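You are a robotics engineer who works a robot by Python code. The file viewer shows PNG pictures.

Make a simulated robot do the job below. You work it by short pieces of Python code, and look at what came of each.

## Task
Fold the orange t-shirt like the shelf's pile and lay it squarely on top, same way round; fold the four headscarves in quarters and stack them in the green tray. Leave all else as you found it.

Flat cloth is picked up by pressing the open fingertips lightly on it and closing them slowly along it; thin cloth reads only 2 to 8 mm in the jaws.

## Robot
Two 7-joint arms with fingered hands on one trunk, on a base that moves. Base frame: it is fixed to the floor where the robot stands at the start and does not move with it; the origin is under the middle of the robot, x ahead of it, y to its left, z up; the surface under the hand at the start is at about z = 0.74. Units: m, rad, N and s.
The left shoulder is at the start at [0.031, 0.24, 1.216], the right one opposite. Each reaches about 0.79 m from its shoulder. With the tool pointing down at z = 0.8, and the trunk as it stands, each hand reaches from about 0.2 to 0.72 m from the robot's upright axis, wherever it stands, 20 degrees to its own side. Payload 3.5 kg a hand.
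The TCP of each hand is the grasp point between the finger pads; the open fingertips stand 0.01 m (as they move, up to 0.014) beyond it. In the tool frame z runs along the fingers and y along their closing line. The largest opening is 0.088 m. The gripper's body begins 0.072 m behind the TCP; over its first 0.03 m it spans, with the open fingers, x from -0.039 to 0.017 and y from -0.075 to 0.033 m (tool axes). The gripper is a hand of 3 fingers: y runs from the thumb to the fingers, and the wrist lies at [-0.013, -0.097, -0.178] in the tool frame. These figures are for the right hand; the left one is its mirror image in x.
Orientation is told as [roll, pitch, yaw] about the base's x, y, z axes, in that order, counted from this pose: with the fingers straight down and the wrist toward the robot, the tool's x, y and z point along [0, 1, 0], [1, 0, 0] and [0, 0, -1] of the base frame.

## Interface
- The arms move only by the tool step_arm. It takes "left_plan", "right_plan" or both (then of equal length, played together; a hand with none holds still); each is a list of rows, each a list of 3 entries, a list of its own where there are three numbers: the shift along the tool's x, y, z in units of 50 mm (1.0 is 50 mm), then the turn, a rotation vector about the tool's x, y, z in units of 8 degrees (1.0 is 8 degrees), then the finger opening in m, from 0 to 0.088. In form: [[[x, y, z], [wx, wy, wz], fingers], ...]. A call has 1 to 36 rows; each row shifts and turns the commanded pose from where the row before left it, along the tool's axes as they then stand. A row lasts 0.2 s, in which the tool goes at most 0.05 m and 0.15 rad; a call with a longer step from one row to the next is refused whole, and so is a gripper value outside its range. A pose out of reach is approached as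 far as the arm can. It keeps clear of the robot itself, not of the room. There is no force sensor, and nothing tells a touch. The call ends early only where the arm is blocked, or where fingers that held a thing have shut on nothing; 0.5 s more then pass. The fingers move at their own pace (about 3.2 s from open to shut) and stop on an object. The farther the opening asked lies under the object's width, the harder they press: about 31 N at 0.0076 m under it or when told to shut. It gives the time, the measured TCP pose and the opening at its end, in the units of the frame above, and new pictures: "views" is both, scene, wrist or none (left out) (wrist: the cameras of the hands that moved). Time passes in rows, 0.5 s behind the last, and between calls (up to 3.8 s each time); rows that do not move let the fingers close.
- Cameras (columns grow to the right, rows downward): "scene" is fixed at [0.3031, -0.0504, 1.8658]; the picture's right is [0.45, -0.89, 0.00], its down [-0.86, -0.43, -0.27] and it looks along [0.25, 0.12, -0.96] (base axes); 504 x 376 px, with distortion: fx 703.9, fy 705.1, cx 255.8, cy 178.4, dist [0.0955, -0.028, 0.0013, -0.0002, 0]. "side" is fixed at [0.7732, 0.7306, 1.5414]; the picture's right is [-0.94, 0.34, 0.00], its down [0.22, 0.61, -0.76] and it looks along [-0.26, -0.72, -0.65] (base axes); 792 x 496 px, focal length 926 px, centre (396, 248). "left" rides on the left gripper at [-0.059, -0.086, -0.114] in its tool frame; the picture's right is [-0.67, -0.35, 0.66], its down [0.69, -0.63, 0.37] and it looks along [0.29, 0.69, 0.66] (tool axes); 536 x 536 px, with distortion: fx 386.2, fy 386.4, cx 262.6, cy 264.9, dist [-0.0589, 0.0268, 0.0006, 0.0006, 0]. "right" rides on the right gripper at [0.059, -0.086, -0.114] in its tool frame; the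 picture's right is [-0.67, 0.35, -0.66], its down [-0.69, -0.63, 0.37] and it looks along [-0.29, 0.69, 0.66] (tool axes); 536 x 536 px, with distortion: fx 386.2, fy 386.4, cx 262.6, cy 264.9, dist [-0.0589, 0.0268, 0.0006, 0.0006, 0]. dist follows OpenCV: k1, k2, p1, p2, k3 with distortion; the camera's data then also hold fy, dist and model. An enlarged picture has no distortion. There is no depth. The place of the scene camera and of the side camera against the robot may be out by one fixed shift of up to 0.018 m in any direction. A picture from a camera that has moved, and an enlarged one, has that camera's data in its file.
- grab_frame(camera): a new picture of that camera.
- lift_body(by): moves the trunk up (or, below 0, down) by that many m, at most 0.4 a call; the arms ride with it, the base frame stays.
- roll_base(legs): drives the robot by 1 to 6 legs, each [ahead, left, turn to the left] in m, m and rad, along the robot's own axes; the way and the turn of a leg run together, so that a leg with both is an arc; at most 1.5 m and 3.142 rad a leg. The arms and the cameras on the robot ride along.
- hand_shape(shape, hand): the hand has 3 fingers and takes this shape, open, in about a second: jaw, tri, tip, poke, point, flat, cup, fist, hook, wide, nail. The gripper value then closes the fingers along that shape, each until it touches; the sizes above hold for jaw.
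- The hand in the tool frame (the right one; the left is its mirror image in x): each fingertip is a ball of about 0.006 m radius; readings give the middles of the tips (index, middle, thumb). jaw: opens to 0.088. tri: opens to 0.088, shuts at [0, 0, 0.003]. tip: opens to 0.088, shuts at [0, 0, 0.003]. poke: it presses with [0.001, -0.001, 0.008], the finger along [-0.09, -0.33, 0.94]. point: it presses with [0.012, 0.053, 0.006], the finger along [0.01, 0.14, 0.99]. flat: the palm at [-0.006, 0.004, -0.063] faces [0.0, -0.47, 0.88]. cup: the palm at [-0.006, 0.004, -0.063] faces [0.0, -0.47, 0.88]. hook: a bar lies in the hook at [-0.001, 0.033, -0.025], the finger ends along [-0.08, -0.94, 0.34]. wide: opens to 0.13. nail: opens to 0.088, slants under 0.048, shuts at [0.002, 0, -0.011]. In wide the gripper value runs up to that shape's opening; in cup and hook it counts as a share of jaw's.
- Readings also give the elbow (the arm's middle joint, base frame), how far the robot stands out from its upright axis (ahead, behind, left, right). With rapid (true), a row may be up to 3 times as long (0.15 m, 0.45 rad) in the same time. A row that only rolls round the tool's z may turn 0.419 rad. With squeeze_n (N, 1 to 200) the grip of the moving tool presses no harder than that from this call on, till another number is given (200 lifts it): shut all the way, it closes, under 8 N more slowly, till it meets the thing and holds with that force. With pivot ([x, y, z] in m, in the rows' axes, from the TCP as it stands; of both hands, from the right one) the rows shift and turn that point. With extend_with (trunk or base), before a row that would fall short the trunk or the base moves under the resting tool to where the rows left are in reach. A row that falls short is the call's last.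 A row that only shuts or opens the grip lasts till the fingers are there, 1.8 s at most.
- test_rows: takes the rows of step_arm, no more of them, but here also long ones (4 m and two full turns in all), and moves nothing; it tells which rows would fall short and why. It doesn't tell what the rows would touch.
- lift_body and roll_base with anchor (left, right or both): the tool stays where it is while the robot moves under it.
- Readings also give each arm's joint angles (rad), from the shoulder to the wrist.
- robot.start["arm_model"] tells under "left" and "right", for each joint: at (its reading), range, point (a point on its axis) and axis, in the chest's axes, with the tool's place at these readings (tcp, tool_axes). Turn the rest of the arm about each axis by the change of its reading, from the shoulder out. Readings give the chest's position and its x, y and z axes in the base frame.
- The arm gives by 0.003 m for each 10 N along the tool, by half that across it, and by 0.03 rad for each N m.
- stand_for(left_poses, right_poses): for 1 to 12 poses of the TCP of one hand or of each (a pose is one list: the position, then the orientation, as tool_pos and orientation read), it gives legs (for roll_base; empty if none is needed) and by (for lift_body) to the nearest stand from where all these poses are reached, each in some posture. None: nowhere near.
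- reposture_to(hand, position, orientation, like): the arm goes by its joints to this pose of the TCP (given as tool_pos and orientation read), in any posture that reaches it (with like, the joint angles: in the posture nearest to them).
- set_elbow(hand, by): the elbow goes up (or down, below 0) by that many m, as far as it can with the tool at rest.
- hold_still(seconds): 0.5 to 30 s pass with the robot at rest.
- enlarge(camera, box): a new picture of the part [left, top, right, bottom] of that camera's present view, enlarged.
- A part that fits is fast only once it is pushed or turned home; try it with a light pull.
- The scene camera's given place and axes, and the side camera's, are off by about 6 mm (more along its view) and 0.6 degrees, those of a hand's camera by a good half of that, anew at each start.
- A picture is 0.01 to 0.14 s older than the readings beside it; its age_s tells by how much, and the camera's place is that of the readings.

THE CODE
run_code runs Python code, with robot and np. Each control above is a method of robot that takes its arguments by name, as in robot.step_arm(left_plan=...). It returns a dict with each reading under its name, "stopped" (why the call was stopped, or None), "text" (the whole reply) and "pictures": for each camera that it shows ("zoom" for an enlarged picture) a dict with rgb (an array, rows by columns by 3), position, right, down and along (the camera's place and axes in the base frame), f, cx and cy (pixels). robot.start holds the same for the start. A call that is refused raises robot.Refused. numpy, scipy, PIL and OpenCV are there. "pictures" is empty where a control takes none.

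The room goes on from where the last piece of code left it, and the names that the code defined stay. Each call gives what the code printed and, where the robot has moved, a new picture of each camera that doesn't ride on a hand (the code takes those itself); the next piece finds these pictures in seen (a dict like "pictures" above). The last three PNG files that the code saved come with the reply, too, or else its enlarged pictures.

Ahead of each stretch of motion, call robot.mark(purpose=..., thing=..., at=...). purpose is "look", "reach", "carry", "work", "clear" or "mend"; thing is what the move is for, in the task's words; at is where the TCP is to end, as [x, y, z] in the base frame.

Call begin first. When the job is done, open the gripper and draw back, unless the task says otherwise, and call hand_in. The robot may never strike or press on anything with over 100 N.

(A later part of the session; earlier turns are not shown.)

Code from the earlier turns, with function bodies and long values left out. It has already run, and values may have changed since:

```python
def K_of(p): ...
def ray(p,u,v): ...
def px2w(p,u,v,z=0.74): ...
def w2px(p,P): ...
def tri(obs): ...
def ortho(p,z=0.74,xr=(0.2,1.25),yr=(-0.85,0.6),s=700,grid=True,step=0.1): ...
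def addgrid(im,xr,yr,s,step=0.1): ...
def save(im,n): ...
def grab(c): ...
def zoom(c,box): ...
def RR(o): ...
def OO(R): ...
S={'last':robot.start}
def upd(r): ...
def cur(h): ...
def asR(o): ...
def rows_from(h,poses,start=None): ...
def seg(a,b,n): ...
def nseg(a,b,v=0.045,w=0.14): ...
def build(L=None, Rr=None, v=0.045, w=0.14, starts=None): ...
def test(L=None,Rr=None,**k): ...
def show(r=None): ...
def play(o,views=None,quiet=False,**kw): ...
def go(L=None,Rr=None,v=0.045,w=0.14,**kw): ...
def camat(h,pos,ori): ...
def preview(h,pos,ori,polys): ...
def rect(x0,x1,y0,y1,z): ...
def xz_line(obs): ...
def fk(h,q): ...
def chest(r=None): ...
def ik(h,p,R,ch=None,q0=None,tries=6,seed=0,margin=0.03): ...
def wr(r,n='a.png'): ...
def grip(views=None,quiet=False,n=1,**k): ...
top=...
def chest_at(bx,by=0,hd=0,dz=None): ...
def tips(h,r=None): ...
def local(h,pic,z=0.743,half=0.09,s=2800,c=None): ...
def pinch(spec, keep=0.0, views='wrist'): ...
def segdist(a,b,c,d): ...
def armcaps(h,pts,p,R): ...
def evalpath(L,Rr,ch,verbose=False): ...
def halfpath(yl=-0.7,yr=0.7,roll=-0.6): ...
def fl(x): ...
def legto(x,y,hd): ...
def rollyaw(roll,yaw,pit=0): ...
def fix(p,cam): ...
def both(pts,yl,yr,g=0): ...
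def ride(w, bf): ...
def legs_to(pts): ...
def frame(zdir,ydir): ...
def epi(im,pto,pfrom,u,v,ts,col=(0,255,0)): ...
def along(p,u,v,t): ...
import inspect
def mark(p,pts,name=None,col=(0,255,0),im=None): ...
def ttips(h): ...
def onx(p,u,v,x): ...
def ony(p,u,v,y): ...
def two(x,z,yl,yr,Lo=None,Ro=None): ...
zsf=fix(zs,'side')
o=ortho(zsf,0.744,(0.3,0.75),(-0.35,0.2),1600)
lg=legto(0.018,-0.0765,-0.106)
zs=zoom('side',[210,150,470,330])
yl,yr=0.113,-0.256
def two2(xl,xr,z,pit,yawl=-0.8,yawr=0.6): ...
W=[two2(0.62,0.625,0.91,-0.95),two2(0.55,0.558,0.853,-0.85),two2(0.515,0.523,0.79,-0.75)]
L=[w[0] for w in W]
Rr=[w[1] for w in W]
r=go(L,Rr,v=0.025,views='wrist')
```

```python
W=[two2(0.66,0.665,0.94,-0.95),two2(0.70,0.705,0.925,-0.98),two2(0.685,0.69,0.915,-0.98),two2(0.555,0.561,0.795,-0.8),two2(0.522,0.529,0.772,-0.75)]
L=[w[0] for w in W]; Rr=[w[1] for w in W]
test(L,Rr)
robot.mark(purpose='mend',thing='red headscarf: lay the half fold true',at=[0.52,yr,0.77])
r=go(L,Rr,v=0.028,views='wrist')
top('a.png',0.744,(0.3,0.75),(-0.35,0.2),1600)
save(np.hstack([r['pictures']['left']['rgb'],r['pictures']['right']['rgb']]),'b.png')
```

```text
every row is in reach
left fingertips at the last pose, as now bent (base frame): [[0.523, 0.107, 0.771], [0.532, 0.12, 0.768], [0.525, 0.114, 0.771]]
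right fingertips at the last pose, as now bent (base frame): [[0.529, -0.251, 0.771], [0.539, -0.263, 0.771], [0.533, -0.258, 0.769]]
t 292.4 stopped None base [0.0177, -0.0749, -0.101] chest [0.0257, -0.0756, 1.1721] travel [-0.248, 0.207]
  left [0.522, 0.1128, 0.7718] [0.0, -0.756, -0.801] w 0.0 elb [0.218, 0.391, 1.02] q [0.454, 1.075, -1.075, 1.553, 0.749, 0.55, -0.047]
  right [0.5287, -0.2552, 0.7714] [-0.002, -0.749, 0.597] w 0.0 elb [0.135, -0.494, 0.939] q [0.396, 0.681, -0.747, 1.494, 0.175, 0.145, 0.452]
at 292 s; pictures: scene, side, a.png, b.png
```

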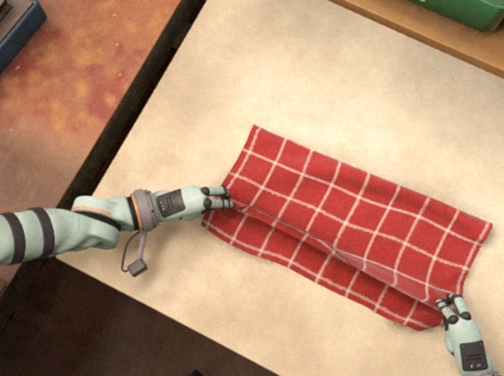

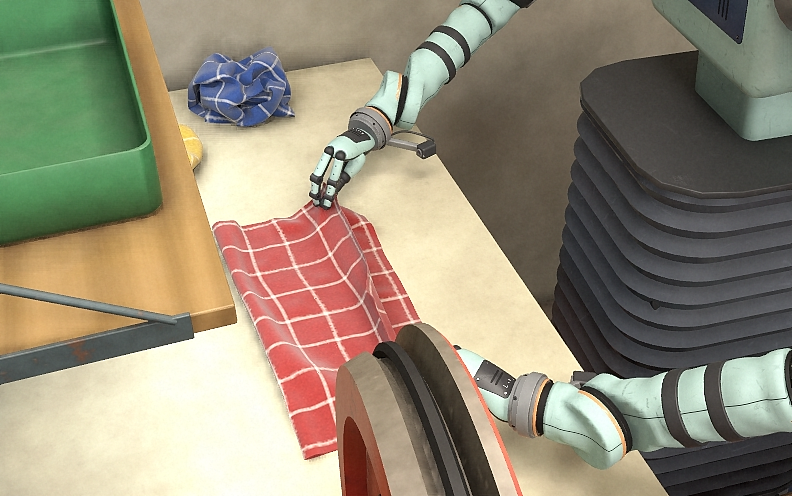

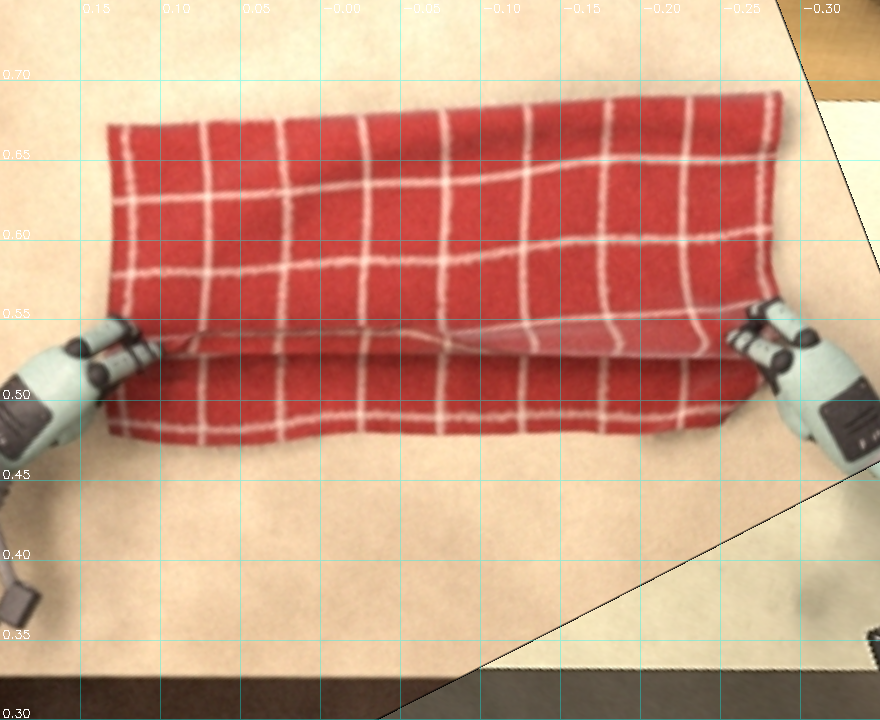

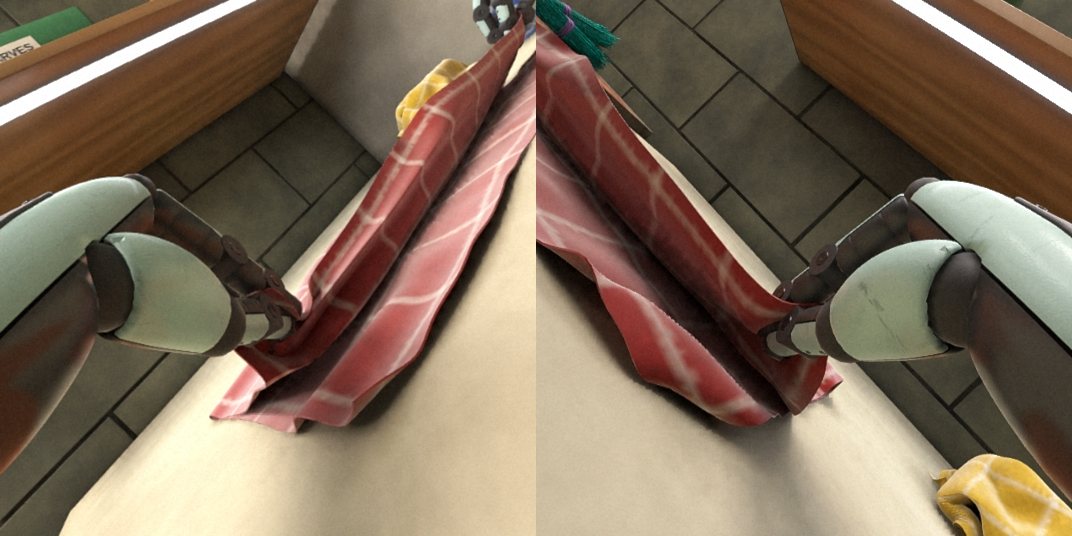

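```python
L=[((0.497,0.116,0.766),asR((0,-0.8,-0.8)),0.0)]; Rr=[((0.503,-0.256,0.766),asR((0,-0.8,0.6)),0.0)]
robot.mark(purpose='work',thing='red headscarf: fold it in half',at=[0.503,-0.256,0.766])
r=go(L,Rr,v=0.012,views='wrist')
top('a.png',0.744,(0.3,0.75),(-0.35,0.2),1600)
save(np.hstack([r['pictures']['left']['rgb'],r['pictures']['right']['rgb']]),'b.png')
```

```text
t 293.6 stopped None base [0.0177, -0.0749, -0.101] chest [0.0255, -0.0756, 1.1722] travel [-0.248, 0.207]
  left [0.4976, 0.1155, 0.7662] [-0.005, -0.794, -0.794] w 0.0 elb [0.202, 0.396, 1.016] q [0.387, 1.08, -1.073, 1.581, 0.747, 0.635, -0.131]
  right [0.503, -0.2559, 0.7668] [0.004, -0.798, 0.604] w 0.0 elb [0.109, -0.494, 0.93] q [0.304, 0.674, -0.707, 1.529, 0.134, 0.229, 0.391]
at 294 s; pictures: scene, side, a.png, b.png
```

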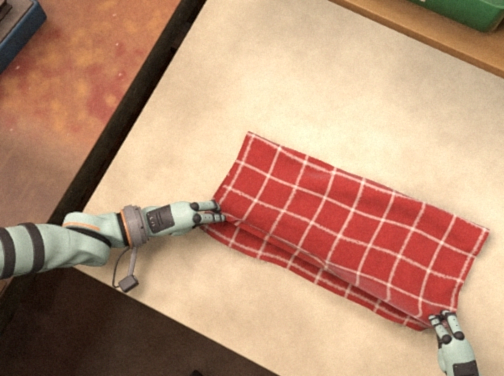

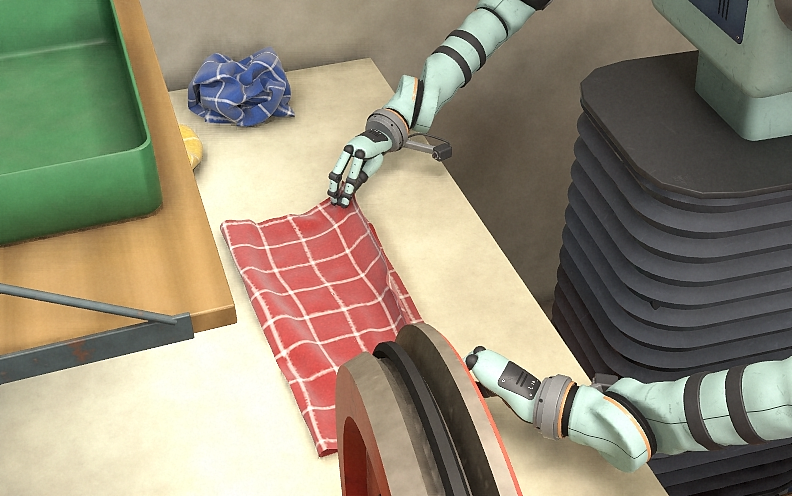

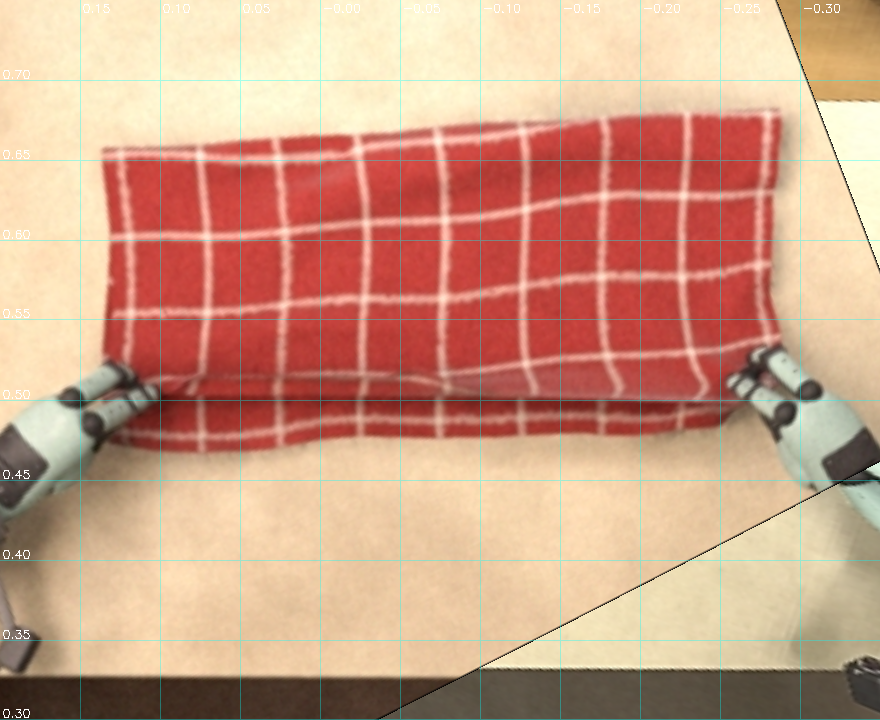

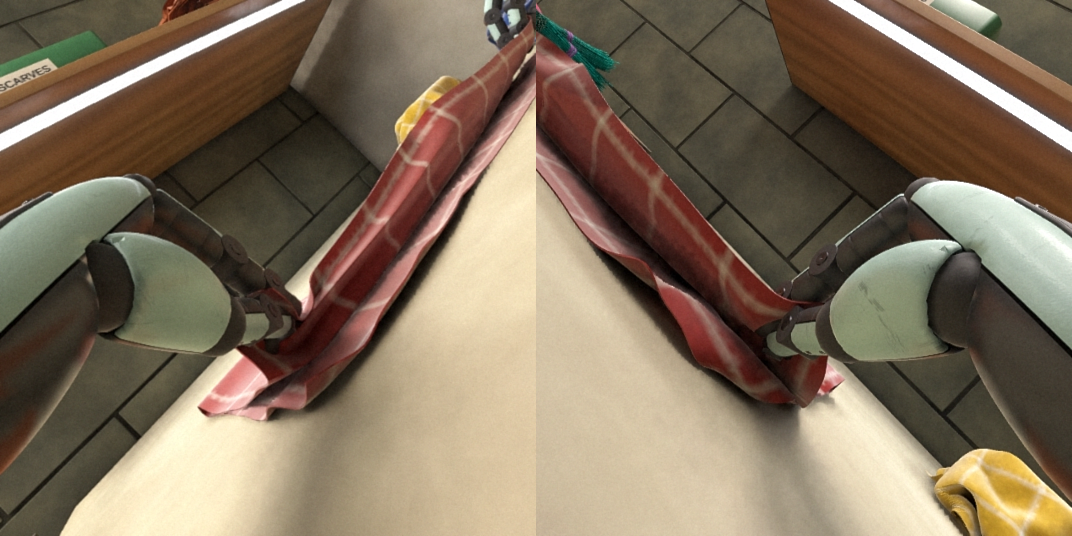

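```python
pl_,Rl_,_=cur('left'); pr_,Rr_,_=cur('right')
robot.mark(purpose='clear',thing='red headscarf',at=[0.43,-0.285,0.80])
n=4
o={'left':seg((pl_,Rl_,0.02),(pl_+[0.002,0,0.008],Rl_,0.02),n),'right':seg((pr_,Rr_,0.02),(pr_+[0.002,0,0.008],Rr_,0.02),n)}
print(o['left'][0])
```

```text
(array([0.4981, 0.1155, 0.7682]), array([[ 0.7157,  0.4914,  0.4964],
       [ 0.6984, -0.4999, -0.5121],
       [-0.0035,  0.7132, -0.701 ]]), 0.02)
at 294 s; pictures: none, as the robot has not moved
```

```python
def release(spec,n=6,g=0.022,views='wrist'):
    # spec: hand -> (rise vector, [(offset,ori or None,grip,nrows),...])
    o={}
    for h,(rise,wps) in spec.items():
        p,R,_=cur(h); a=(p,R,g); b=(p+np.array(rise),R,g); ps_=seg(a,b,n); a=b
        for off,ori,gg,k in wps:
            b=(p+np.array(off),R if ori is None else asR(ori),gg); ps_+=seg(a,b,k); a=b
        o[h]=ps_
    return play(o,views=views)
r=release({'left':((0.002,0,0.008),[((-0.05,0.018,0.010),None,0.022,4),((-0.085,0.03,0.05),None,0.04,2)]),
           'right':((0.002,0,0.008),[((-0.05,-0.018,0.010),None,0.022,4),((-0.085,-0.03,0.05),None,0.04,2)])})
top('a.png',0.744,(0.3,0.75),(-0.35,0.2),1600)
save(np.hstack([r['pictures']['left']['rgb'],r['pictures']['right']['rgb']]),'b.png')
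```

```text
t 297.1 stopped None base [0.0177, -0.0749, -0.101] chest [0.0255, -0.0757, 1.1711] travel [-0.248, 0.207]
  left [0.4131, 0.1482, 0.816] [-0.002, -0.789, -0.798] w 0.0393 elb [0.143, 0.443, 1.076] q [0.11, 1.344, -0.944, 1.946, 0.86, 0.682, -0.323]
  right [0.4201, -0.2889, 0.8166] [-0.002, -0.794, 0.607] w 0.0398 elb [0.025, -0.54, 0.961] q [0.023, 0.874, -0.56, 1.93, 0.18, 0.129, 0.407]
at 297 s; pictures: scene, side, a.png, b.png
```

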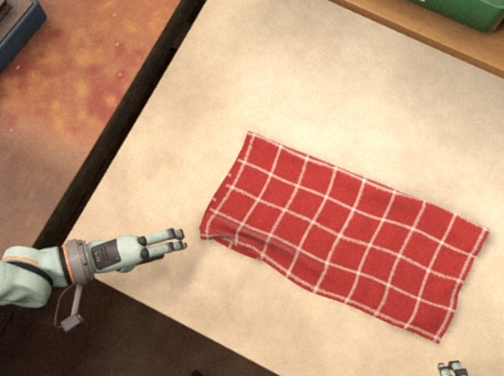

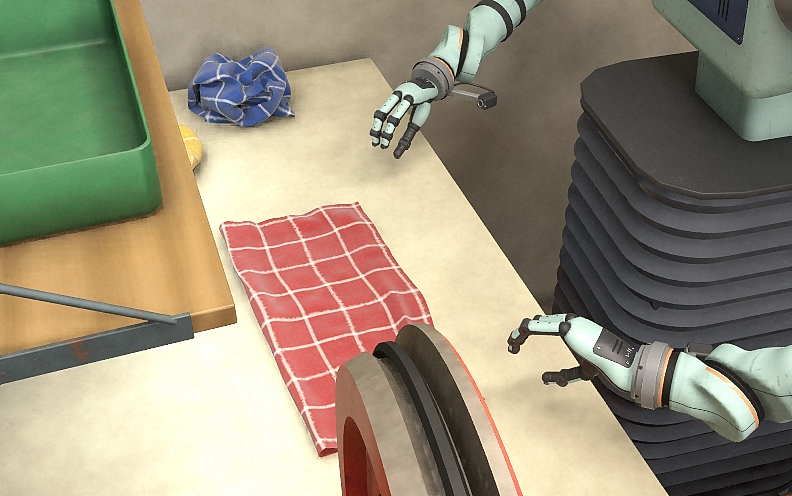

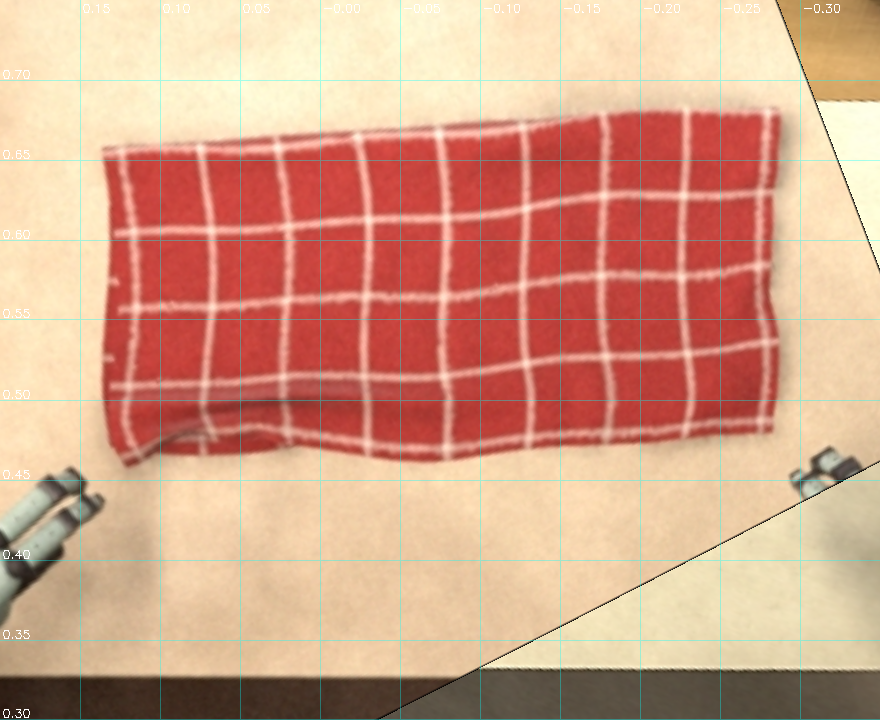

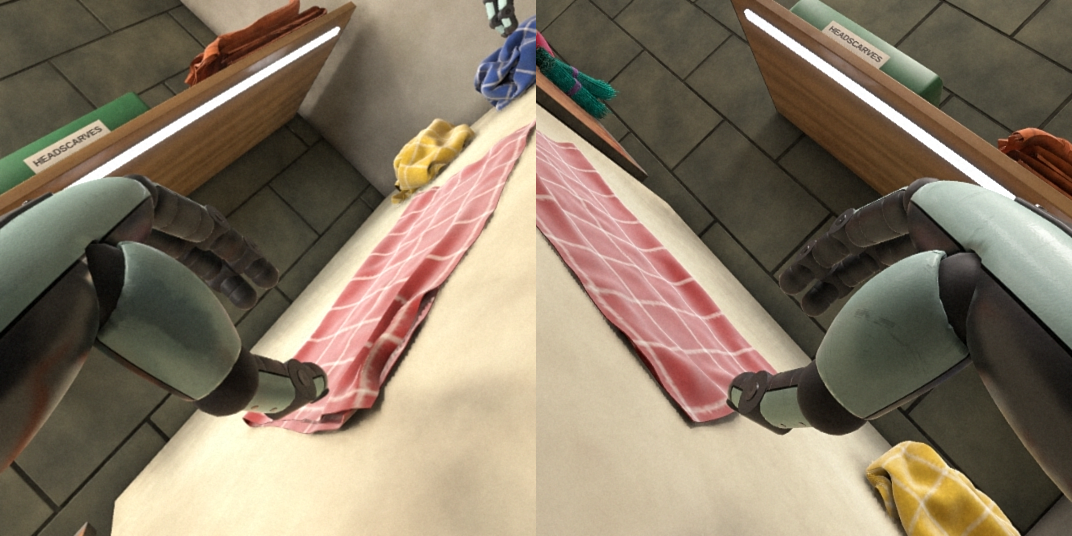

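```python
am=robot.start['arm_model']['left']
print({k:(v if k!='joints' else None) for k,v in am.items()} if isinstance(am,dict) else am)
try:
    for j in am['joints']: print(j)
except Exception as e: print(e)
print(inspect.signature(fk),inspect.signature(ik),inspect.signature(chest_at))
print({k:v for k,v in S['last'].items() if k not in ('pictures','text')})
for dz in (-0.11,-0.05,0,0.05,0.1,0.16): print(dz,chest_at(0,0,0,dz))
```

```text
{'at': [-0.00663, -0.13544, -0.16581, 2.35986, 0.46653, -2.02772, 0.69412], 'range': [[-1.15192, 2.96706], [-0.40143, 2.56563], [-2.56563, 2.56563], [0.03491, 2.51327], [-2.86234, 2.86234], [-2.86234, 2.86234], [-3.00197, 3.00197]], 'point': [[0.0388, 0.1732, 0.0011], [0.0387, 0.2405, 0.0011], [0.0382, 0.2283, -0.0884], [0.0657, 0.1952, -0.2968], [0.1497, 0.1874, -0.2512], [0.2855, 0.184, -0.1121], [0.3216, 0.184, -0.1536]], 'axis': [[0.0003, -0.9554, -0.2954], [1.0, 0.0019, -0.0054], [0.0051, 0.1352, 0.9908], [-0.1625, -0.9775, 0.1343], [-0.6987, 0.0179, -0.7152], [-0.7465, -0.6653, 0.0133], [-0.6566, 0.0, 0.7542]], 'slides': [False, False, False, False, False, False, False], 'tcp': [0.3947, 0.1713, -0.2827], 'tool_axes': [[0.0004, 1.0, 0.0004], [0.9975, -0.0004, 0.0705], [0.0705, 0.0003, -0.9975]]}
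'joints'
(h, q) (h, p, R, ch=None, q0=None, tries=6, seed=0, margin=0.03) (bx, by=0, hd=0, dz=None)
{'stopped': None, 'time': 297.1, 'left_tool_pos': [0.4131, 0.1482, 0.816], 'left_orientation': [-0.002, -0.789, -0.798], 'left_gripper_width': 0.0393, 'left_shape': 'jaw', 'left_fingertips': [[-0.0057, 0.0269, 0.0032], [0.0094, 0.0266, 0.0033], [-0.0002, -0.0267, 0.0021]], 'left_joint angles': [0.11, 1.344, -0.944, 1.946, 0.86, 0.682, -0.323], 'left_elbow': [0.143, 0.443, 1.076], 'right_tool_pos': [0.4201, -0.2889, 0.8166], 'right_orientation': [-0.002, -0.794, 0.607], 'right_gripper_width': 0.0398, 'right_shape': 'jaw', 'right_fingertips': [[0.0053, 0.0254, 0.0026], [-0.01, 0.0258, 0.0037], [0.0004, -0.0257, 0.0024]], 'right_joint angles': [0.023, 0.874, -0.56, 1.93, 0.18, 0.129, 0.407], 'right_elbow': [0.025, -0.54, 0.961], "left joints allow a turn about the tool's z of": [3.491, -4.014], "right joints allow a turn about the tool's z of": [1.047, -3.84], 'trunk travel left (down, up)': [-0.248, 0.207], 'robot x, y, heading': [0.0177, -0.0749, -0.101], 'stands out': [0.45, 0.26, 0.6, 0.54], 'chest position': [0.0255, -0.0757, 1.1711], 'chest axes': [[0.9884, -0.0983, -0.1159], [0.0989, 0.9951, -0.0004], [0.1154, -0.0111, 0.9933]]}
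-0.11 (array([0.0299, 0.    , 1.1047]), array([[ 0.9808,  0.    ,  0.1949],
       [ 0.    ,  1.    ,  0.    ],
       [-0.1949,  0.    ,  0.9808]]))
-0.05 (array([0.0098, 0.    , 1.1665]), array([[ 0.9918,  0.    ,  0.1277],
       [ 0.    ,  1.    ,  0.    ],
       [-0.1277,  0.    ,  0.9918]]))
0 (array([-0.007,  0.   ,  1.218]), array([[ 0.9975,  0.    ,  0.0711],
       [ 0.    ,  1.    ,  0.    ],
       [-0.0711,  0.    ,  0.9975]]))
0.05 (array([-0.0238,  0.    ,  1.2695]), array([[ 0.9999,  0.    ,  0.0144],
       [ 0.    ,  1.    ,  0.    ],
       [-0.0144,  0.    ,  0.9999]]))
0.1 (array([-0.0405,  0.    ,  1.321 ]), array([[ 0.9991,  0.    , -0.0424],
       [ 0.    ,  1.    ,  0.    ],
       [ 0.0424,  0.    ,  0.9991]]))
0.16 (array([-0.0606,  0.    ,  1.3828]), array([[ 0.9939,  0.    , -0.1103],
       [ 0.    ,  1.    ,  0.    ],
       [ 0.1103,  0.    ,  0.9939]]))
at 297 s; pictures: none, as the robot has not moved
```

```python
print(chest_at(0,0,0,None))
r_=ik('left',np.array([0.9,0.1,1.3]),asR((0,-1.07,0)),chest_at(0.14,0.03,0,0)); print(r_)
def reachable(h,p,o,ch):
    res=ik(h,np.array(p),asR(o),ch,tries=3)
    return res
```

```text
(array([ 0.0078, -0.    ,  1.1711]), array([[ 0.9933, -0.0019,  0.1159],
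       [ 0.0019,  1.    ,  0.0006],
       [-0.1159, -0.0004,  0.9933]]))
(np.float64(1.0269400781293553e-05), array([ 1.3274,  0.1611, -0.1944,  1.0824, -0.205 , -0.8282,  0.9566]), array([[0.1718, 0.2032, 1.2163],
       [0.192 , 0.266 , 1.2294],
       [0.2769, 0.2605, 1.199 ],
       [0.4829, 0.234 , 1.1527],
       [0.5654, 0.1984, 1.1863],
       [0.6974, 0.1127, 1.3004],
       [0.7519, 0.1127, 1.3083]]))
at 297 s; pictures: none, as the robot has not moved
```

```python
chH=(np.array([0.14-0.026,0.03,1.375]),chest_at(0,0,0,0.035)[1])
def maxx(h,y,z,pit,yaw,ch):
    lo,hi=0.85,1.08; q=None
    for i in range(7):
        m=(lo+hi)/2
        e,qq,P=ik(h,np.array([m,y,z]),asR((0,pit,yaw)),ch,tries=2,margin=0.05)
        if e<0.002: lo=m;q=qq
        else: hi=m
    return round(lo,3),(None if q is None else np.round(q,2))
for name,ch in [('dz0',chest_at(0.14,0.03,0,0)),('dz.05',chest_at(0.14,0.03,0,0.05)),('high',chH)]:
    for z,pit,yaw in [(1.32,-1.07,-0.2),(1.32,-1.4,-0.2),(1.52,-1.4,-0.2),(1.19,-0.9,-0.2)]:
        print(name,z,pit,maxx('left',0.03+0.085,z,pit,yaw,ch))
```

```text
dz0 1.32 -1.07 (0.967, array([ 1.75,  0.27, -0.74,  0.19,  0.2 , -0.08,  0.9 ]))
dz0 1.32 -1.4 (0.961, array([ 1.64,  0.12,  0.59,  0.19, -0.56,  0.4 ,  0.07]))
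dz0 1.52 -1.4 (0.92, array([ 1.95,  0.25,  0.16,  0.19, -0.22,  0.01,  0.39]))
dz0 1.19 -0.9 (0.969, array([ 1.58,  0.19, -0.31,  0.19,  0.39, -0.11,  0.27]))
dz.05 1.32 -1.07 (0.954, array([ 1.59,  0.17, -0.06,  0.19, -0.73, -0.  ,  1.09]))
dz.05 1.32 -1.4 (0.942, array([ 1.5 ,  0.07,  0.63,  0.19, -0.61,  0.51,  0.02]))
dz.05 1.52 -1.4 (0.92, array([ 1.84,  0.15,  0.9 ,  0.21, -1.25,  0.16,  0.62]))
dz.05 1.19 -0.9 (0.947, array([ 1.44,  0.12, -0.12,  0.19, -0.06, -0.01,  0.45]))
high 1.32 -1.07 (0.947, array([ 1.45,  0.08,  0.39,  0.19, -0.43,  0.2 ,  0.21]))
high 1.32 -1.4 (0.925, array([ 1.35,  0.02,  0.68,  0.19, -0.71,  0.71, -0.07]))
high 1.52 -1.4 (0.938, array([ 1.67,  0.13,  0.55,  0.19, -0.51,  0.33,  0.11]))
high 1.19 -0.9 (0.925, array([ 1.3 ,  0.12, -0.7 ,  0.19, -1.88, -0.23,  2.92]))
at 297 s; pictures: none, as the robot has not moved
```

```python
rng={h:np.array(robot.start['arm_model'][h]['range']) for h in ('left','right')}
def chk(h,p,o,ch,q0=None):
    e,q,P=ik(h,np.array(p),asR(o),ch,q0=q0,tries=4)
    m=np.min(np.minimum(q-rng[h][:,0],rng[h][:,1]-q))
    return round(e,4),np.round(q,2),round(m,2),np.round(P[3],2)
ql=np.array(S['last']['left_joint angles']); qr=np.array(S['last']['right_joint angles'])
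for b in [(0.018,-0.075,-0.1,-0.045),(0.09,0.0,-0.1,-0.045),(0.09,0.03,-0.3,-0.045)]:
    ch=chest_at(*b); print(b)
    for yaw in (-1.57,-1.3):
      for pit in (0,-0.3):
        print(' ',yaw,pit,'L far',chk('left',(0.648,-0.075,0.75),(0,pit,yaw),ch,ql)); print('          R near',chk('right',(0.50,-0.075,0.75),(0,pit,yaw),ch,qr))
```

```text
(0.018, -0.075, -0.1, -0.045)
  -1.57 0 L far (np.float64(0.0298), array([ 1.32,  0.12, -1.63,  0.06, -0.86,  1.21,  1.15]), np.float64(0.03), array([0.39, 0.12, 1.07]))
          R near (np.float64(0.0071), array([ 1.27, -0.37, -0.96,  0.28,  2.83,  2.07, -1.44]), np.float64(0.03), array([ 0.28, -0.16,  1.04]))
  -1.57 -0.3 L far (np.float64(0.0327), array([ 1.21,  0.37, -1.43,  0.46, -0.72,  1.05,  1.05]), np.float64(0.43), array([0.37, 0.09, 1.04]))
          R near (np.float64(0.0389), array([ 1.26, -0.37, -1.28,  0.35,  2.83,  2.29, -1.49]), np.float64(0.03), array([ 0.27, -0.15,  1.04]))
  -1.3 0 L far (np.float64(0.0058), array([ 1.31,  0.18, -1.66,  0.21,  2.81, -0.94, -1.12]), np.float64(0.05), array([0.37, 0.08, 1.05]))
          R near (np.float64(0.0001), array([ 1.01, -0.37, -0.57,  0.59,  0.48, -2.17,  2.83]), np.float64(0.03), array([ 0.26, -0.18,  1.  ]))
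  -1.3 -0.3 L far (np.float64(0.0034), array([ 1.23,  0.23, -1.7 ,  0.2 , -0.32,  0.98,  1.1 ]), np.float64(0.16), array([0.37, 0.11, 1.03]))
          R near (np.float64(0.0188), array([ 1.24, -0.37, -1.39,  0.4 ,  2.83,  2.19, -1.57]), np.float64(0.03), array([ 0.27, -0.16,  1.03]))
(0.09, 0.0, -0.1, -0.045)
  -1.57 0 L far (np.float64(0.0002), array([ 1.28,  0.21, -1.42,  0.57,  2.36, -0.93, -0.99]), np.float64(0.5), array([0.45, 0.17, 1.05]))
          R near (np.float64(0.0), array([ 0.51, -0.36, -0.39,  1.24,  1.28,  2.64, -2.32]), np.float64(0.04), array([ 0.24, -0.13,  0.92]))
  -1.57 -0.3 L far (np.float64(0.0003), array([ 1.44,  0.16, -2.48,  0.53,  0.55,  0.97,  0.79]), np.float64(0.09), array([0.45, 0.16, 1.07]))
          R near (np.float64(0.0063), array([ 0.65, -0.37, -0.5 ,  0.91,  1.07,  2.83, -2.33]), np.float64(0.03), array([ 0.27, -0.12,  0.94]))
  -1.3 0 L far (np.float64(0.0002), array([ 1.09,  0.27, -1.05,  0.85,  1.64, -0.89, -0.44]), np.float64(0.67), array([0.43, 0.21, 1.01]))
          R near (np.float64(0.0001), array([ 0.39, -0.37, -0.43,  1.37, -0.  , -2.34,  2.51]), np.float64(0.03), array([ 0.21, -0.13,  0.91]))
  -1.3 -0.3 L far (np.float64(0.0001), array([ 1.02,  0.38, -1.15,  0.93,  2.09, -0.57, -0.96]), np.float64(0.78), array([0.43, 0.25, 1.  ]))
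          R near (np.float64(0.0), array([ 0.46, -0.37, -0.55,  1.13, -0.08, -2.46,  2.75]), np.float64(0.03), array([ 0.23, -0.12,  0.91]))
(0.09, 0.03, -0.3, -0.045)
  -1.57 0 L far (np.float64(0.0), array([ 1.24,  0.53, -1.51,  0.96,  2.23, -0.7 , -0.79]), np.float64(0.63), array([0.5 , 0.22, 1.06]))
          R near (np.float64(0.0), array([ 0.64, -0.36, -0.55,  1.08,  0.42, -2.53,  2.97]), np.float64(0.04), array([ 0.24, -0.12,  0.93]))
  -1.57 -0.3 L far (np.float64(0.0), array([ 1.46,  0.47, -2.29,  0.94,  0.66,  0.7 ,  0.65]), np.float64(0.28), array([0.51, 0.19, 1.11]))
          R near (np.float64(0.0003), array([ 0.89, -0.37, -0.86,  0.69,  1.63,  2.74, -2.1 ]), np.float64(0.03), array([ 0.28, -0.11,  0.97]))
  -1.3 0 L far (np.float64(0.0), array([ 0.95,  0.49, -0.98,  1.13,  1.45, -0.88, -0.17]), np.float64(0.89), array([0.47, 0.25, 1.  ]))
          R near (np.float64(0.0001), array([ 0.49, -0.37, -0.55,  1.23,  0.07, -2.26,  2.46]), np.float64(0.03), array([ 0.21, -0.12,  0.92]))
  -1.3 -0.3 L far (np.float64(0.0002), array([ 0.98,  0.64, -1.25,  1.19,  1.92, -0.33, -0.72]), np.float64(0.94), array([0.48, 0.28, 1.02]))
          R near (np.float64(0.0002), array([ 0.58, -0.37, -0.73,  1.  ,  0.05, -2.39,  2.73]), np.float64(0.03), array([ 0.22, -0.11,  0.93]))
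at 297 s; pictures: none, as the robot has not moved
```

```python
for b in [(0.095,0.02,0.0,-0.045),(0.095,0.03,-0.1,-0.045)]:
    ch=chest_at(*b); print(b)
    for yaw in (-1.5,-1.3):
        print(' ',yaw,'L far',chk('left',(0.648,-0.075,0.75),(0,0,yaw),ch,ql))
    for yaw in (-0.4,-0.6,-0.8):
        print(' ',yaw,'R near',chk('right',(0.48,-0.06,0.75),(0,0,yaw),ch,qr))
ch=chest_at(0.14,0.03,0,0)
for yaw in (0.3,0.5,0.8): print(yaw,maxx('right',-0.035,1.32,-1.07,yaw,ch))
import dis
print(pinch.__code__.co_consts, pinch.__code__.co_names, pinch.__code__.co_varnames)
```

```text
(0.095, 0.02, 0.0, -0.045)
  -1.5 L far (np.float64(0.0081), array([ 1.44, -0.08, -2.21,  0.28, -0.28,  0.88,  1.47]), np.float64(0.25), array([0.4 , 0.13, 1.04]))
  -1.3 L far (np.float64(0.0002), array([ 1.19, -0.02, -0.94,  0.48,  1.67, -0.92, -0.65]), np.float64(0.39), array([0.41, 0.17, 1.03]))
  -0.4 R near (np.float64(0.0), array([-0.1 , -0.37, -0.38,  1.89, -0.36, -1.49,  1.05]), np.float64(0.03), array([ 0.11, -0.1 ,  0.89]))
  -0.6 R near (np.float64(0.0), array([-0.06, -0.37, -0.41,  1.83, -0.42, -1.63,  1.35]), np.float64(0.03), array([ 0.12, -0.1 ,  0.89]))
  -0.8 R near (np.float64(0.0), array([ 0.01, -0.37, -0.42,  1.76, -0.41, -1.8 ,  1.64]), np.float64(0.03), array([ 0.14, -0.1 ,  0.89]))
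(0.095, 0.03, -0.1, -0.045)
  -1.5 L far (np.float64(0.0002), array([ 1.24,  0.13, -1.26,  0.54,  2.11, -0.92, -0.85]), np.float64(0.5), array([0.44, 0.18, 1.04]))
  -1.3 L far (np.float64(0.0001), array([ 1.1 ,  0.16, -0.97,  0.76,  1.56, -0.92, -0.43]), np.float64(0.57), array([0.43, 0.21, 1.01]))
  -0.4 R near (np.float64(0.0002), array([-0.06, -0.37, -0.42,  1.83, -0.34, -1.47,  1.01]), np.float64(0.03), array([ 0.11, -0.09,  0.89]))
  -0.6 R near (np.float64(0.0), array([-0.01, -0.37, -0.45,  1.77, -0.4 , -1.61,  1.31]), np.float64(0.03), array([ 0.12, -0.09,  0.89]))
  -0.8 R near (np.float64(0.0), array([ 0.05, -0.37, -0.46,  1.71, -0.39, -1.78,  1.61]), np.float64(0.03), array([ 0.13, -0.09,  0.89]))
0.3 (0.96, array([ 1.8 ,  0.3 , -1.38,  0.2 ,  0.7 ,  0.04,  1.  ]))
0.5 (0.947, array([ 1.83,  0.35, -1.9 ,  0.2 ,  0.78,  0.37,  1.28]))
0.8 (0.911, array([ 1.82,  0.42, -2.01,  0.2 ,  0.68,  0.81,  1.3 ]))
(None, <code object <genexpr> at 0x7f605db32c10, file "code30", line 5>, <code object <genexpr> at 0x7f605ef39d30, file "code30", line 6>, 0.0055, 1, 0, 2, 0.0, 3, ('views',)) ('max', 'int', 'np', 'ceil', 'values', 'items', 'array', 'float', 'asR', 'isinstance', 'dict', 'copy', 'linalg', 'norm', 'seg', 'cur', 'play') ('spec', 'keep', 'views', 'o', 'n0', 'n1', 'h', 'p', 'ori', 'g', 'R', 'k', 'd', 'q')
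at 297 s; pictures: none, as the robot has not moved
```

```python
def Rz(a): return np.array([[np.cos(a),-np.sin(a),0],[np.sin(a),np.cos(a),0],[0,0,1]])
def asif(W,b1,dz=0.0):
    b0=S['last']['robot x, y, heading']; Q=Rz(b0[2]-b1[2]); out=[]
    for w in W:
        p=Q@(np.array(w[0],float)-[b1[0],b1[1],dz])+[b0[0],b0[1],0]
        out.append((p,Q@asR(w[1]))+tuple(w[2:]))
    return out
Lp=[((0.60,0.0,0.83),(0,-0.2,-1.2),0.045),((0.648,-0.075,0.79),(0,0,-1.4),0.045),((0.648,-0.075,0.749),(0,0,-1.4),0.045),((0.648,-0.075,0.97),(0,-0.2,-1.4),0.0)]
Rp=[((0.46,-0.18,0.83),(0,-0.3,0.0),0.05),((0.478,-0.06,0.79),(0,0,-0.5),0.05),((0.478,-0.06,0.749),(0,0,-0.5),0.05),((0.50,-0.075,0.97),(0,-0.5,-0.4),0.0)]
for b in [(0.095,0.02,-0.1),(0.095,-0.03,-0.1),(0.095,-0.06,-0.1),(0.08,-0.02,-0.25)]:
    print(b); test(asif(Lp,b),asif(Rp,b))
```

```text
(0.095, 0.02, -0.1)
every row is in reach
left fingertips at the last pose, as now bent (base frame): [[0.57, -0.196, 0.972], [0.584, -0.194, 0.972], [0.566, -0.144, 0.963]]
right fingertips at the last pose, as now bent (base frame): [[0.446, -0.175, 0.98], [0.44, -0.189, 0.98], [0.401, -0.162, 0.956]]
(0.095, -0.03, -0.1)
every row is in reach
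left fingertips at the last pose, as now bent (base frame): [[0.57, -0.146, 0.973], [0.584, -0.144, 0.973], [0.566, -0.094, 0.963]]
right fingertips at the last pose, as now bent (base frame): [[0.446, -0.125, 0.98], [0.44, -0.139, 0.98], [0.401, -0.112, 0.956]]
(0.095, -0.06, -0.1)
every row is in reach
left fingertips at the last pose, as now bent (base frame): [[0.57, -0.116, 0.972], [0.584, -0.114, 0.972], [0.566, -0.064, 0.963]]
right fingertips at the last pose, as now bent (base frame): [[0.446, -0.095, 0.98], [0.44, -0.109, 0.98], [0.401, -0.082, 0.956]]
(0.08, -0.02, -0.25)
every row is in reach
left fingertips at the last pose, as now bent (base frame): [[0.591, -0.071, 0.973], [0.604, -0.066, 0.973], [0.579, -0.02, 0.963]]
right fingertips at the last pose, as now bent (base frame): [[0.465, -0.068, 0.98], [0.461, -0.082, 0.98], [0.419, -0.061, 0.956]]
at 297 s; pictures: scene, side
```

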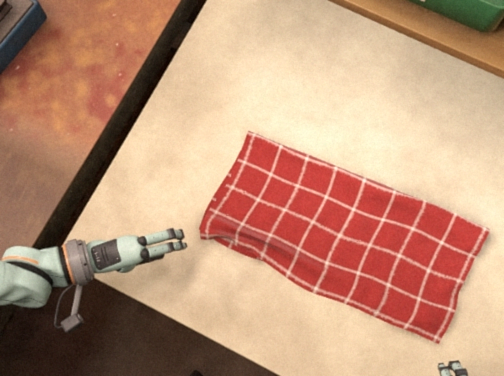

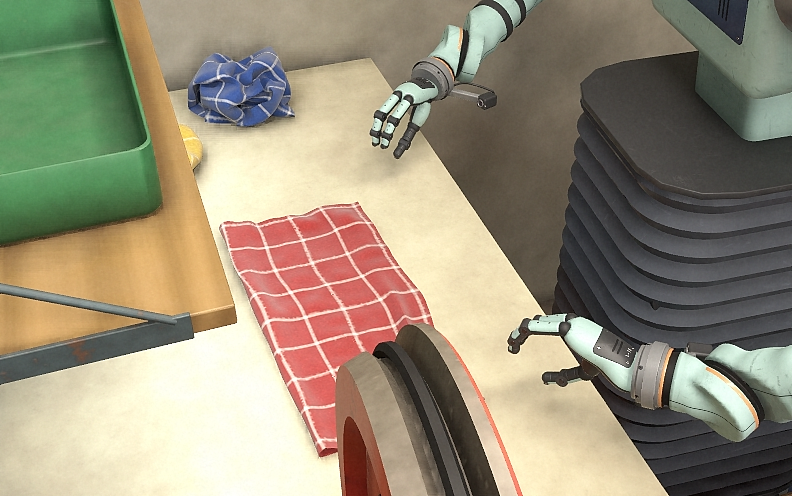

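```python
robot.mark(purpose='reach',thing='middle of the half-folded red headscarf',at=[0.648,-0.075,0.75])
r=robot.roll_base(legs=[legto(0.092,-0.03,-0.1)]); upd(r); show()
yawR=-0.55
dR=np.array([np.cos(yawR),np.sin(yawR),0])
FR=np.array([0.503,-0.076,0.0]); gR=0.052
TR=FR-dR*(gR/2+0.006)
print('right tcp',TR,'thumb',TR-dR*(gR/2+0.006))
Lp=[((0.60,0.03,0.83),(0,-0.3,-1.2),0.042),((0.648,-0.075,0.78),(0,0,-1.45),0.042)]
Rp=[((0.48,-0.15,0.82),(0,-0.35,0.0),gR),((TR[0],TR[1],0.78),(0,0,yawR),gR)]
test(Lp,Rp)
r=go(Lp,Rp,views='wrist')
top('a.png',0.744,(0.3,0.75),(-0.35,0.2),1600)
save(np.hstack([r['pictures']['left']['rgb'],r['pictures']['right']['rgb']]),'b.png')
```

```text
t 298.7 stopped None base [0.0912, -0.033, -0.103] chest [0.0981, -0.0306, 1.1711] travel [-0.247, 0.207]
  left [0.4852, 0.1941, 0.8161] [-0.002, -0.789, -0.796] w 0.0393 elb [0.215, 0.487, 1.077] q [0.108, 1.347, -0.944, 1.946, 0.859, 0.686, -0.323]
  right [0.4916, -0.2435, 0.817] [-0.004, -0.794, 0.609] w 0.0398 elb [0.096, -0.495, 0.961] q [0.017, 0.874, -0.559, 1.936, 0.178, 0.127, 0.405]
right tcp [ 0.4757 -0.0593  0.    ] thumb [ 0.4484 -0.0425  0.    ]
every row is in reach
left fingertips at the last pose, as now bent (base frame): [[0.647, -0.102, 0.777], [0.66, -0.1, 0.777], [0.645, -0.049, 0.778]]
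right fingertips at the last pose, as now bent (base frame): [[0.5, -0.068, 0.777], [0.493, -0.081, 0.777], [0.453, -0.045, 0.778]]
t 303.4 stopped None base [0.091, -0.0331, -0.103] chest [0.1, -0.0317, 1.1706] travel [-0.247, 0.207]
  left [0.6481, -0.0748, 0.7792] [-0.002, 0.002, -1.449] w 0.0411 elb [0.475, 0.126, 1.166] q [1.733, 0.244, -2.532, 0.977, 0.517, 0.585, 1.147]
  right [0.4758, -0.0603, 0.7801] [0.002, 0.0, -0.555] w 0.0496 elb [0.319, -0.299, 0.939] q [0.794, 0.204, -1.211, 1.763, 2.227, 2.489, -2.318]
at 303 s; pictures: scene, side, a.png, b.png
```

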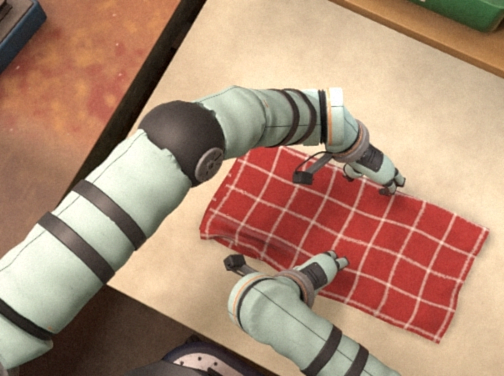

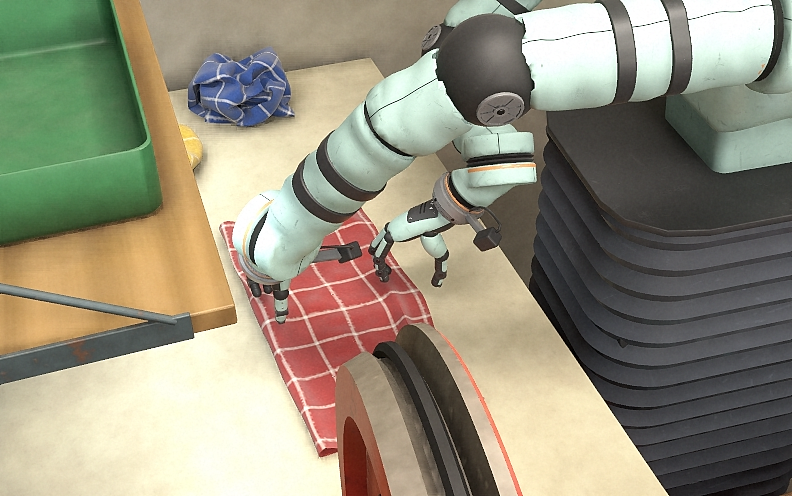

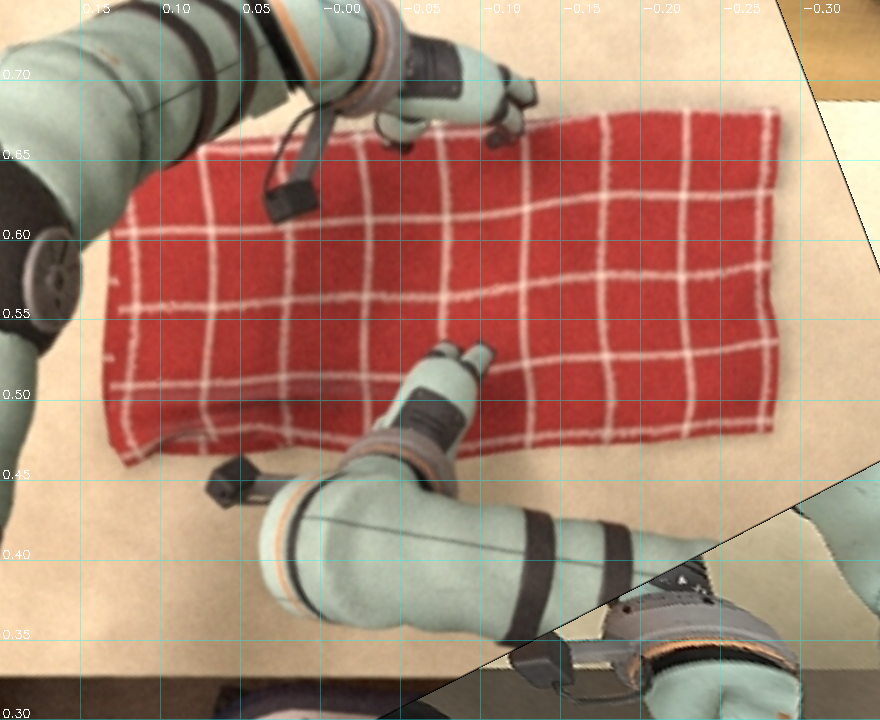

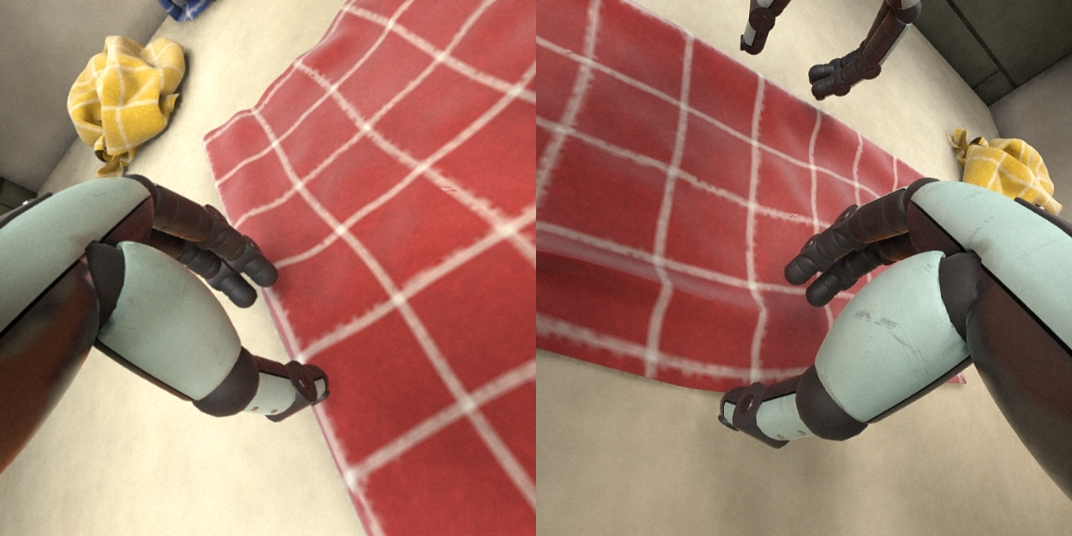

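```python
a=local('left',r['pictures']['left'],0.746); b=local('right',r['pictures']['right'],0.746)
save(np.hstack([np.array(a),np.array(b)]),'a.png')
print(tips('left'),tips('right'))
# later path: lift, rotate, carry
Ls=[((0.648,-0.075,0.749),(0,0,-1.45),0.0),((0.648,-0.075,0.96),(0,-0.2,-1.45),0.0),((0.61,0.0,1.0),(0,-0.6,-0.8),0.0),((0.56,0.06,1.05),(0,-1.0,-0.15),0.0)]
Rs=[((0.50,-0.075,0.749),(0,0,-0.55),0.0),((0.503,-0.075,0.97),(0,-0.4,-0.4),0.0),((0.505,-0.10,1.01),(0,-0.7,0.0),0.0),((0.56,-0.085,1.05),(0,-1.0,0.5),0.0)]
test(Ls,Rs)
```

```text
[[ 0.6457 -0.1022  0.776 ]
 [ 0.6603 -0.0999  0.7766]
 [ 0.6447 -0.0483  0.7772]] [[ 0.5059 -0.0736  0.7778]
 [ 0.4982 -0.0853  0.7781]
 [ 0.4491 -0.0429  0.778 ]]
every row is in reach
left fingertips at the last pose, as now bent (base frame): [[0.575, 0.052, 1.071], [0.578, 0.066, 1.071], [0.547, 0.062, 1.026]]
right fingertips at the last pose, as now bent (base frame): [[0.575, -0.069, 1.075], [0.582, -0.082, 1.075], [0.546, -0.091, 1.021]]
at 303 s; pictures: scene, side, a.png
```

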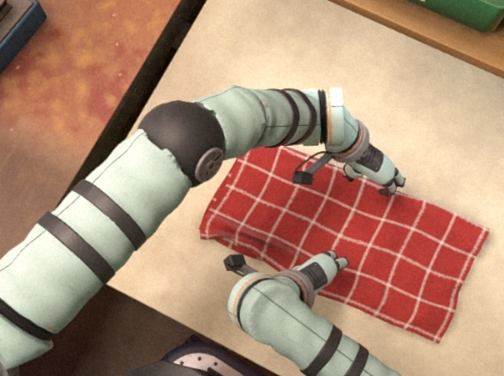

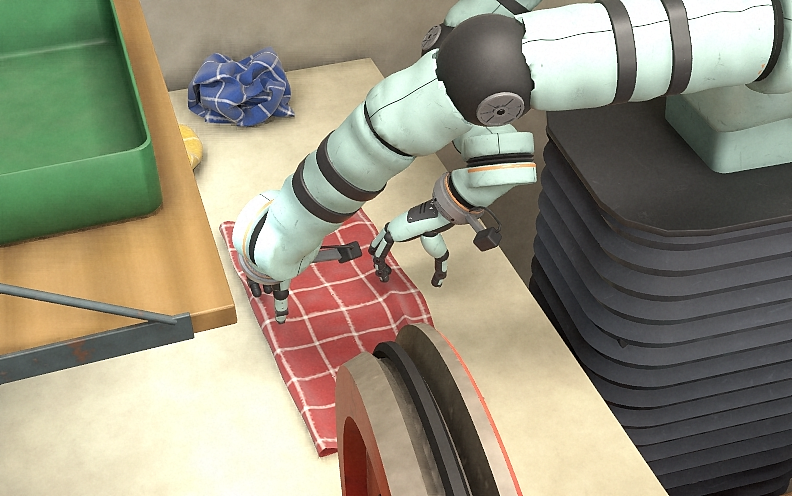

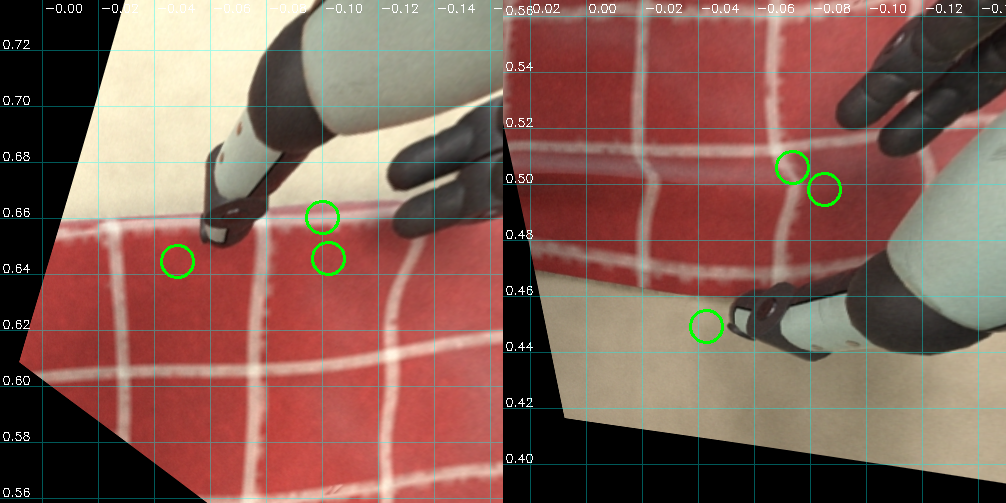

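```python
import dis,io,contextlib
b=io.StringIO()
with contextlib.redirect_stdout(b): dis.dis(pinch)
out=[]
for l in b.getvalue().splitlines():
    if '(' in l and ('LOAD' in l or 'STORE' in l or 'BINARY' in l): out.append(l[l.index('(')+1:].rstrip(')') if 'STORE' not in l else '->'+l[l.index('(')+1:].rstrip(')')+';')
print(' '.join(out))
```

```text
->o; max + NULL spec <code object <genexpr> at 0x7f605db32c10, file "code30", line 5> spec ->n0; int + NULL np ceil + NULL|self max + NULL <code object <genexpr> at 0x7f605ef39d30, file "code30", line 6> spec values + NULL|self 0.0055 / ->n1; spec items + NULL|self ->h; ->p, ori; ->g; np array + NULL|self p float ->p; asR + NULL ori ->R; isinstance + NULL keep dict keep, h keep ->k; R None None 1 copy + NULL|self ->d; 0 d 2 d np linalg norm + NULL|self d /= ->d, p; d, k * g * 2 / - ->q; seg + NULL cur + NULL h p, R g n0 p, R g + seg + NULL p, R g q, R 0.0 n1 + q, R 0.0 3 * + o, h play + NULL o, views ('views', .0 ->h; nseg + NULL cur + NULL h spec h 0.012 .0 ->s, s; 2
at 303 s; pictures: none, as the robot has not moved
```

```python
r=pinch({'left':((0.642,-0.077,0.749),(0,0,-1.45),0.042),'right':((0.478,-0.052,0.7485),(0,0,yawR),0.052)},keep={'left':0.0,'right':-1.0})
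print(ttips('left'),ttips('right'))
zs=zoom('side',[220,200,460,350])
save(zs['rgb'],'a.png')
save(np.hstack([r['pictures']['left']['rgb'],r['pictures']['right']['rgb']]),'b.png')
```

```text
t 307.3 stopped None base [0.091, -0.0331, -0.103] chest [0.0982, -0.0316, 1.1714] travel [-0.247, 0.207]
  left [0.6422, -0.0775, 0.7509] [0.0, 0.002, -1.447] w 0.0 elb [0.471, 0.129, 1.136] q [1.632, 0.227, -2.47, 0.89, 0.403, 0.56, 1.203]
  right [0.5002, -0.0648, 0.7512] [0.003, 0.0, -0.545] w 0.0 elb [0.299, -0.291, 0.924] q [0.712, 0.162, -1.122, 1.618, 2.299, 2.225, -2.255]
[[-0.0053  0.0013  0.0033]
 [ 0.0091  0.0017  0.0034]
 [ 0.0004 -0.009   0.0026]] [[ 0.0054  0.001   0.0033]
 [-0.008   0.0023  0.0042]
 [-0.0011 -0.0097  0.0038]]
at 307 s; pictures: scene, side, a.png, b.png
```

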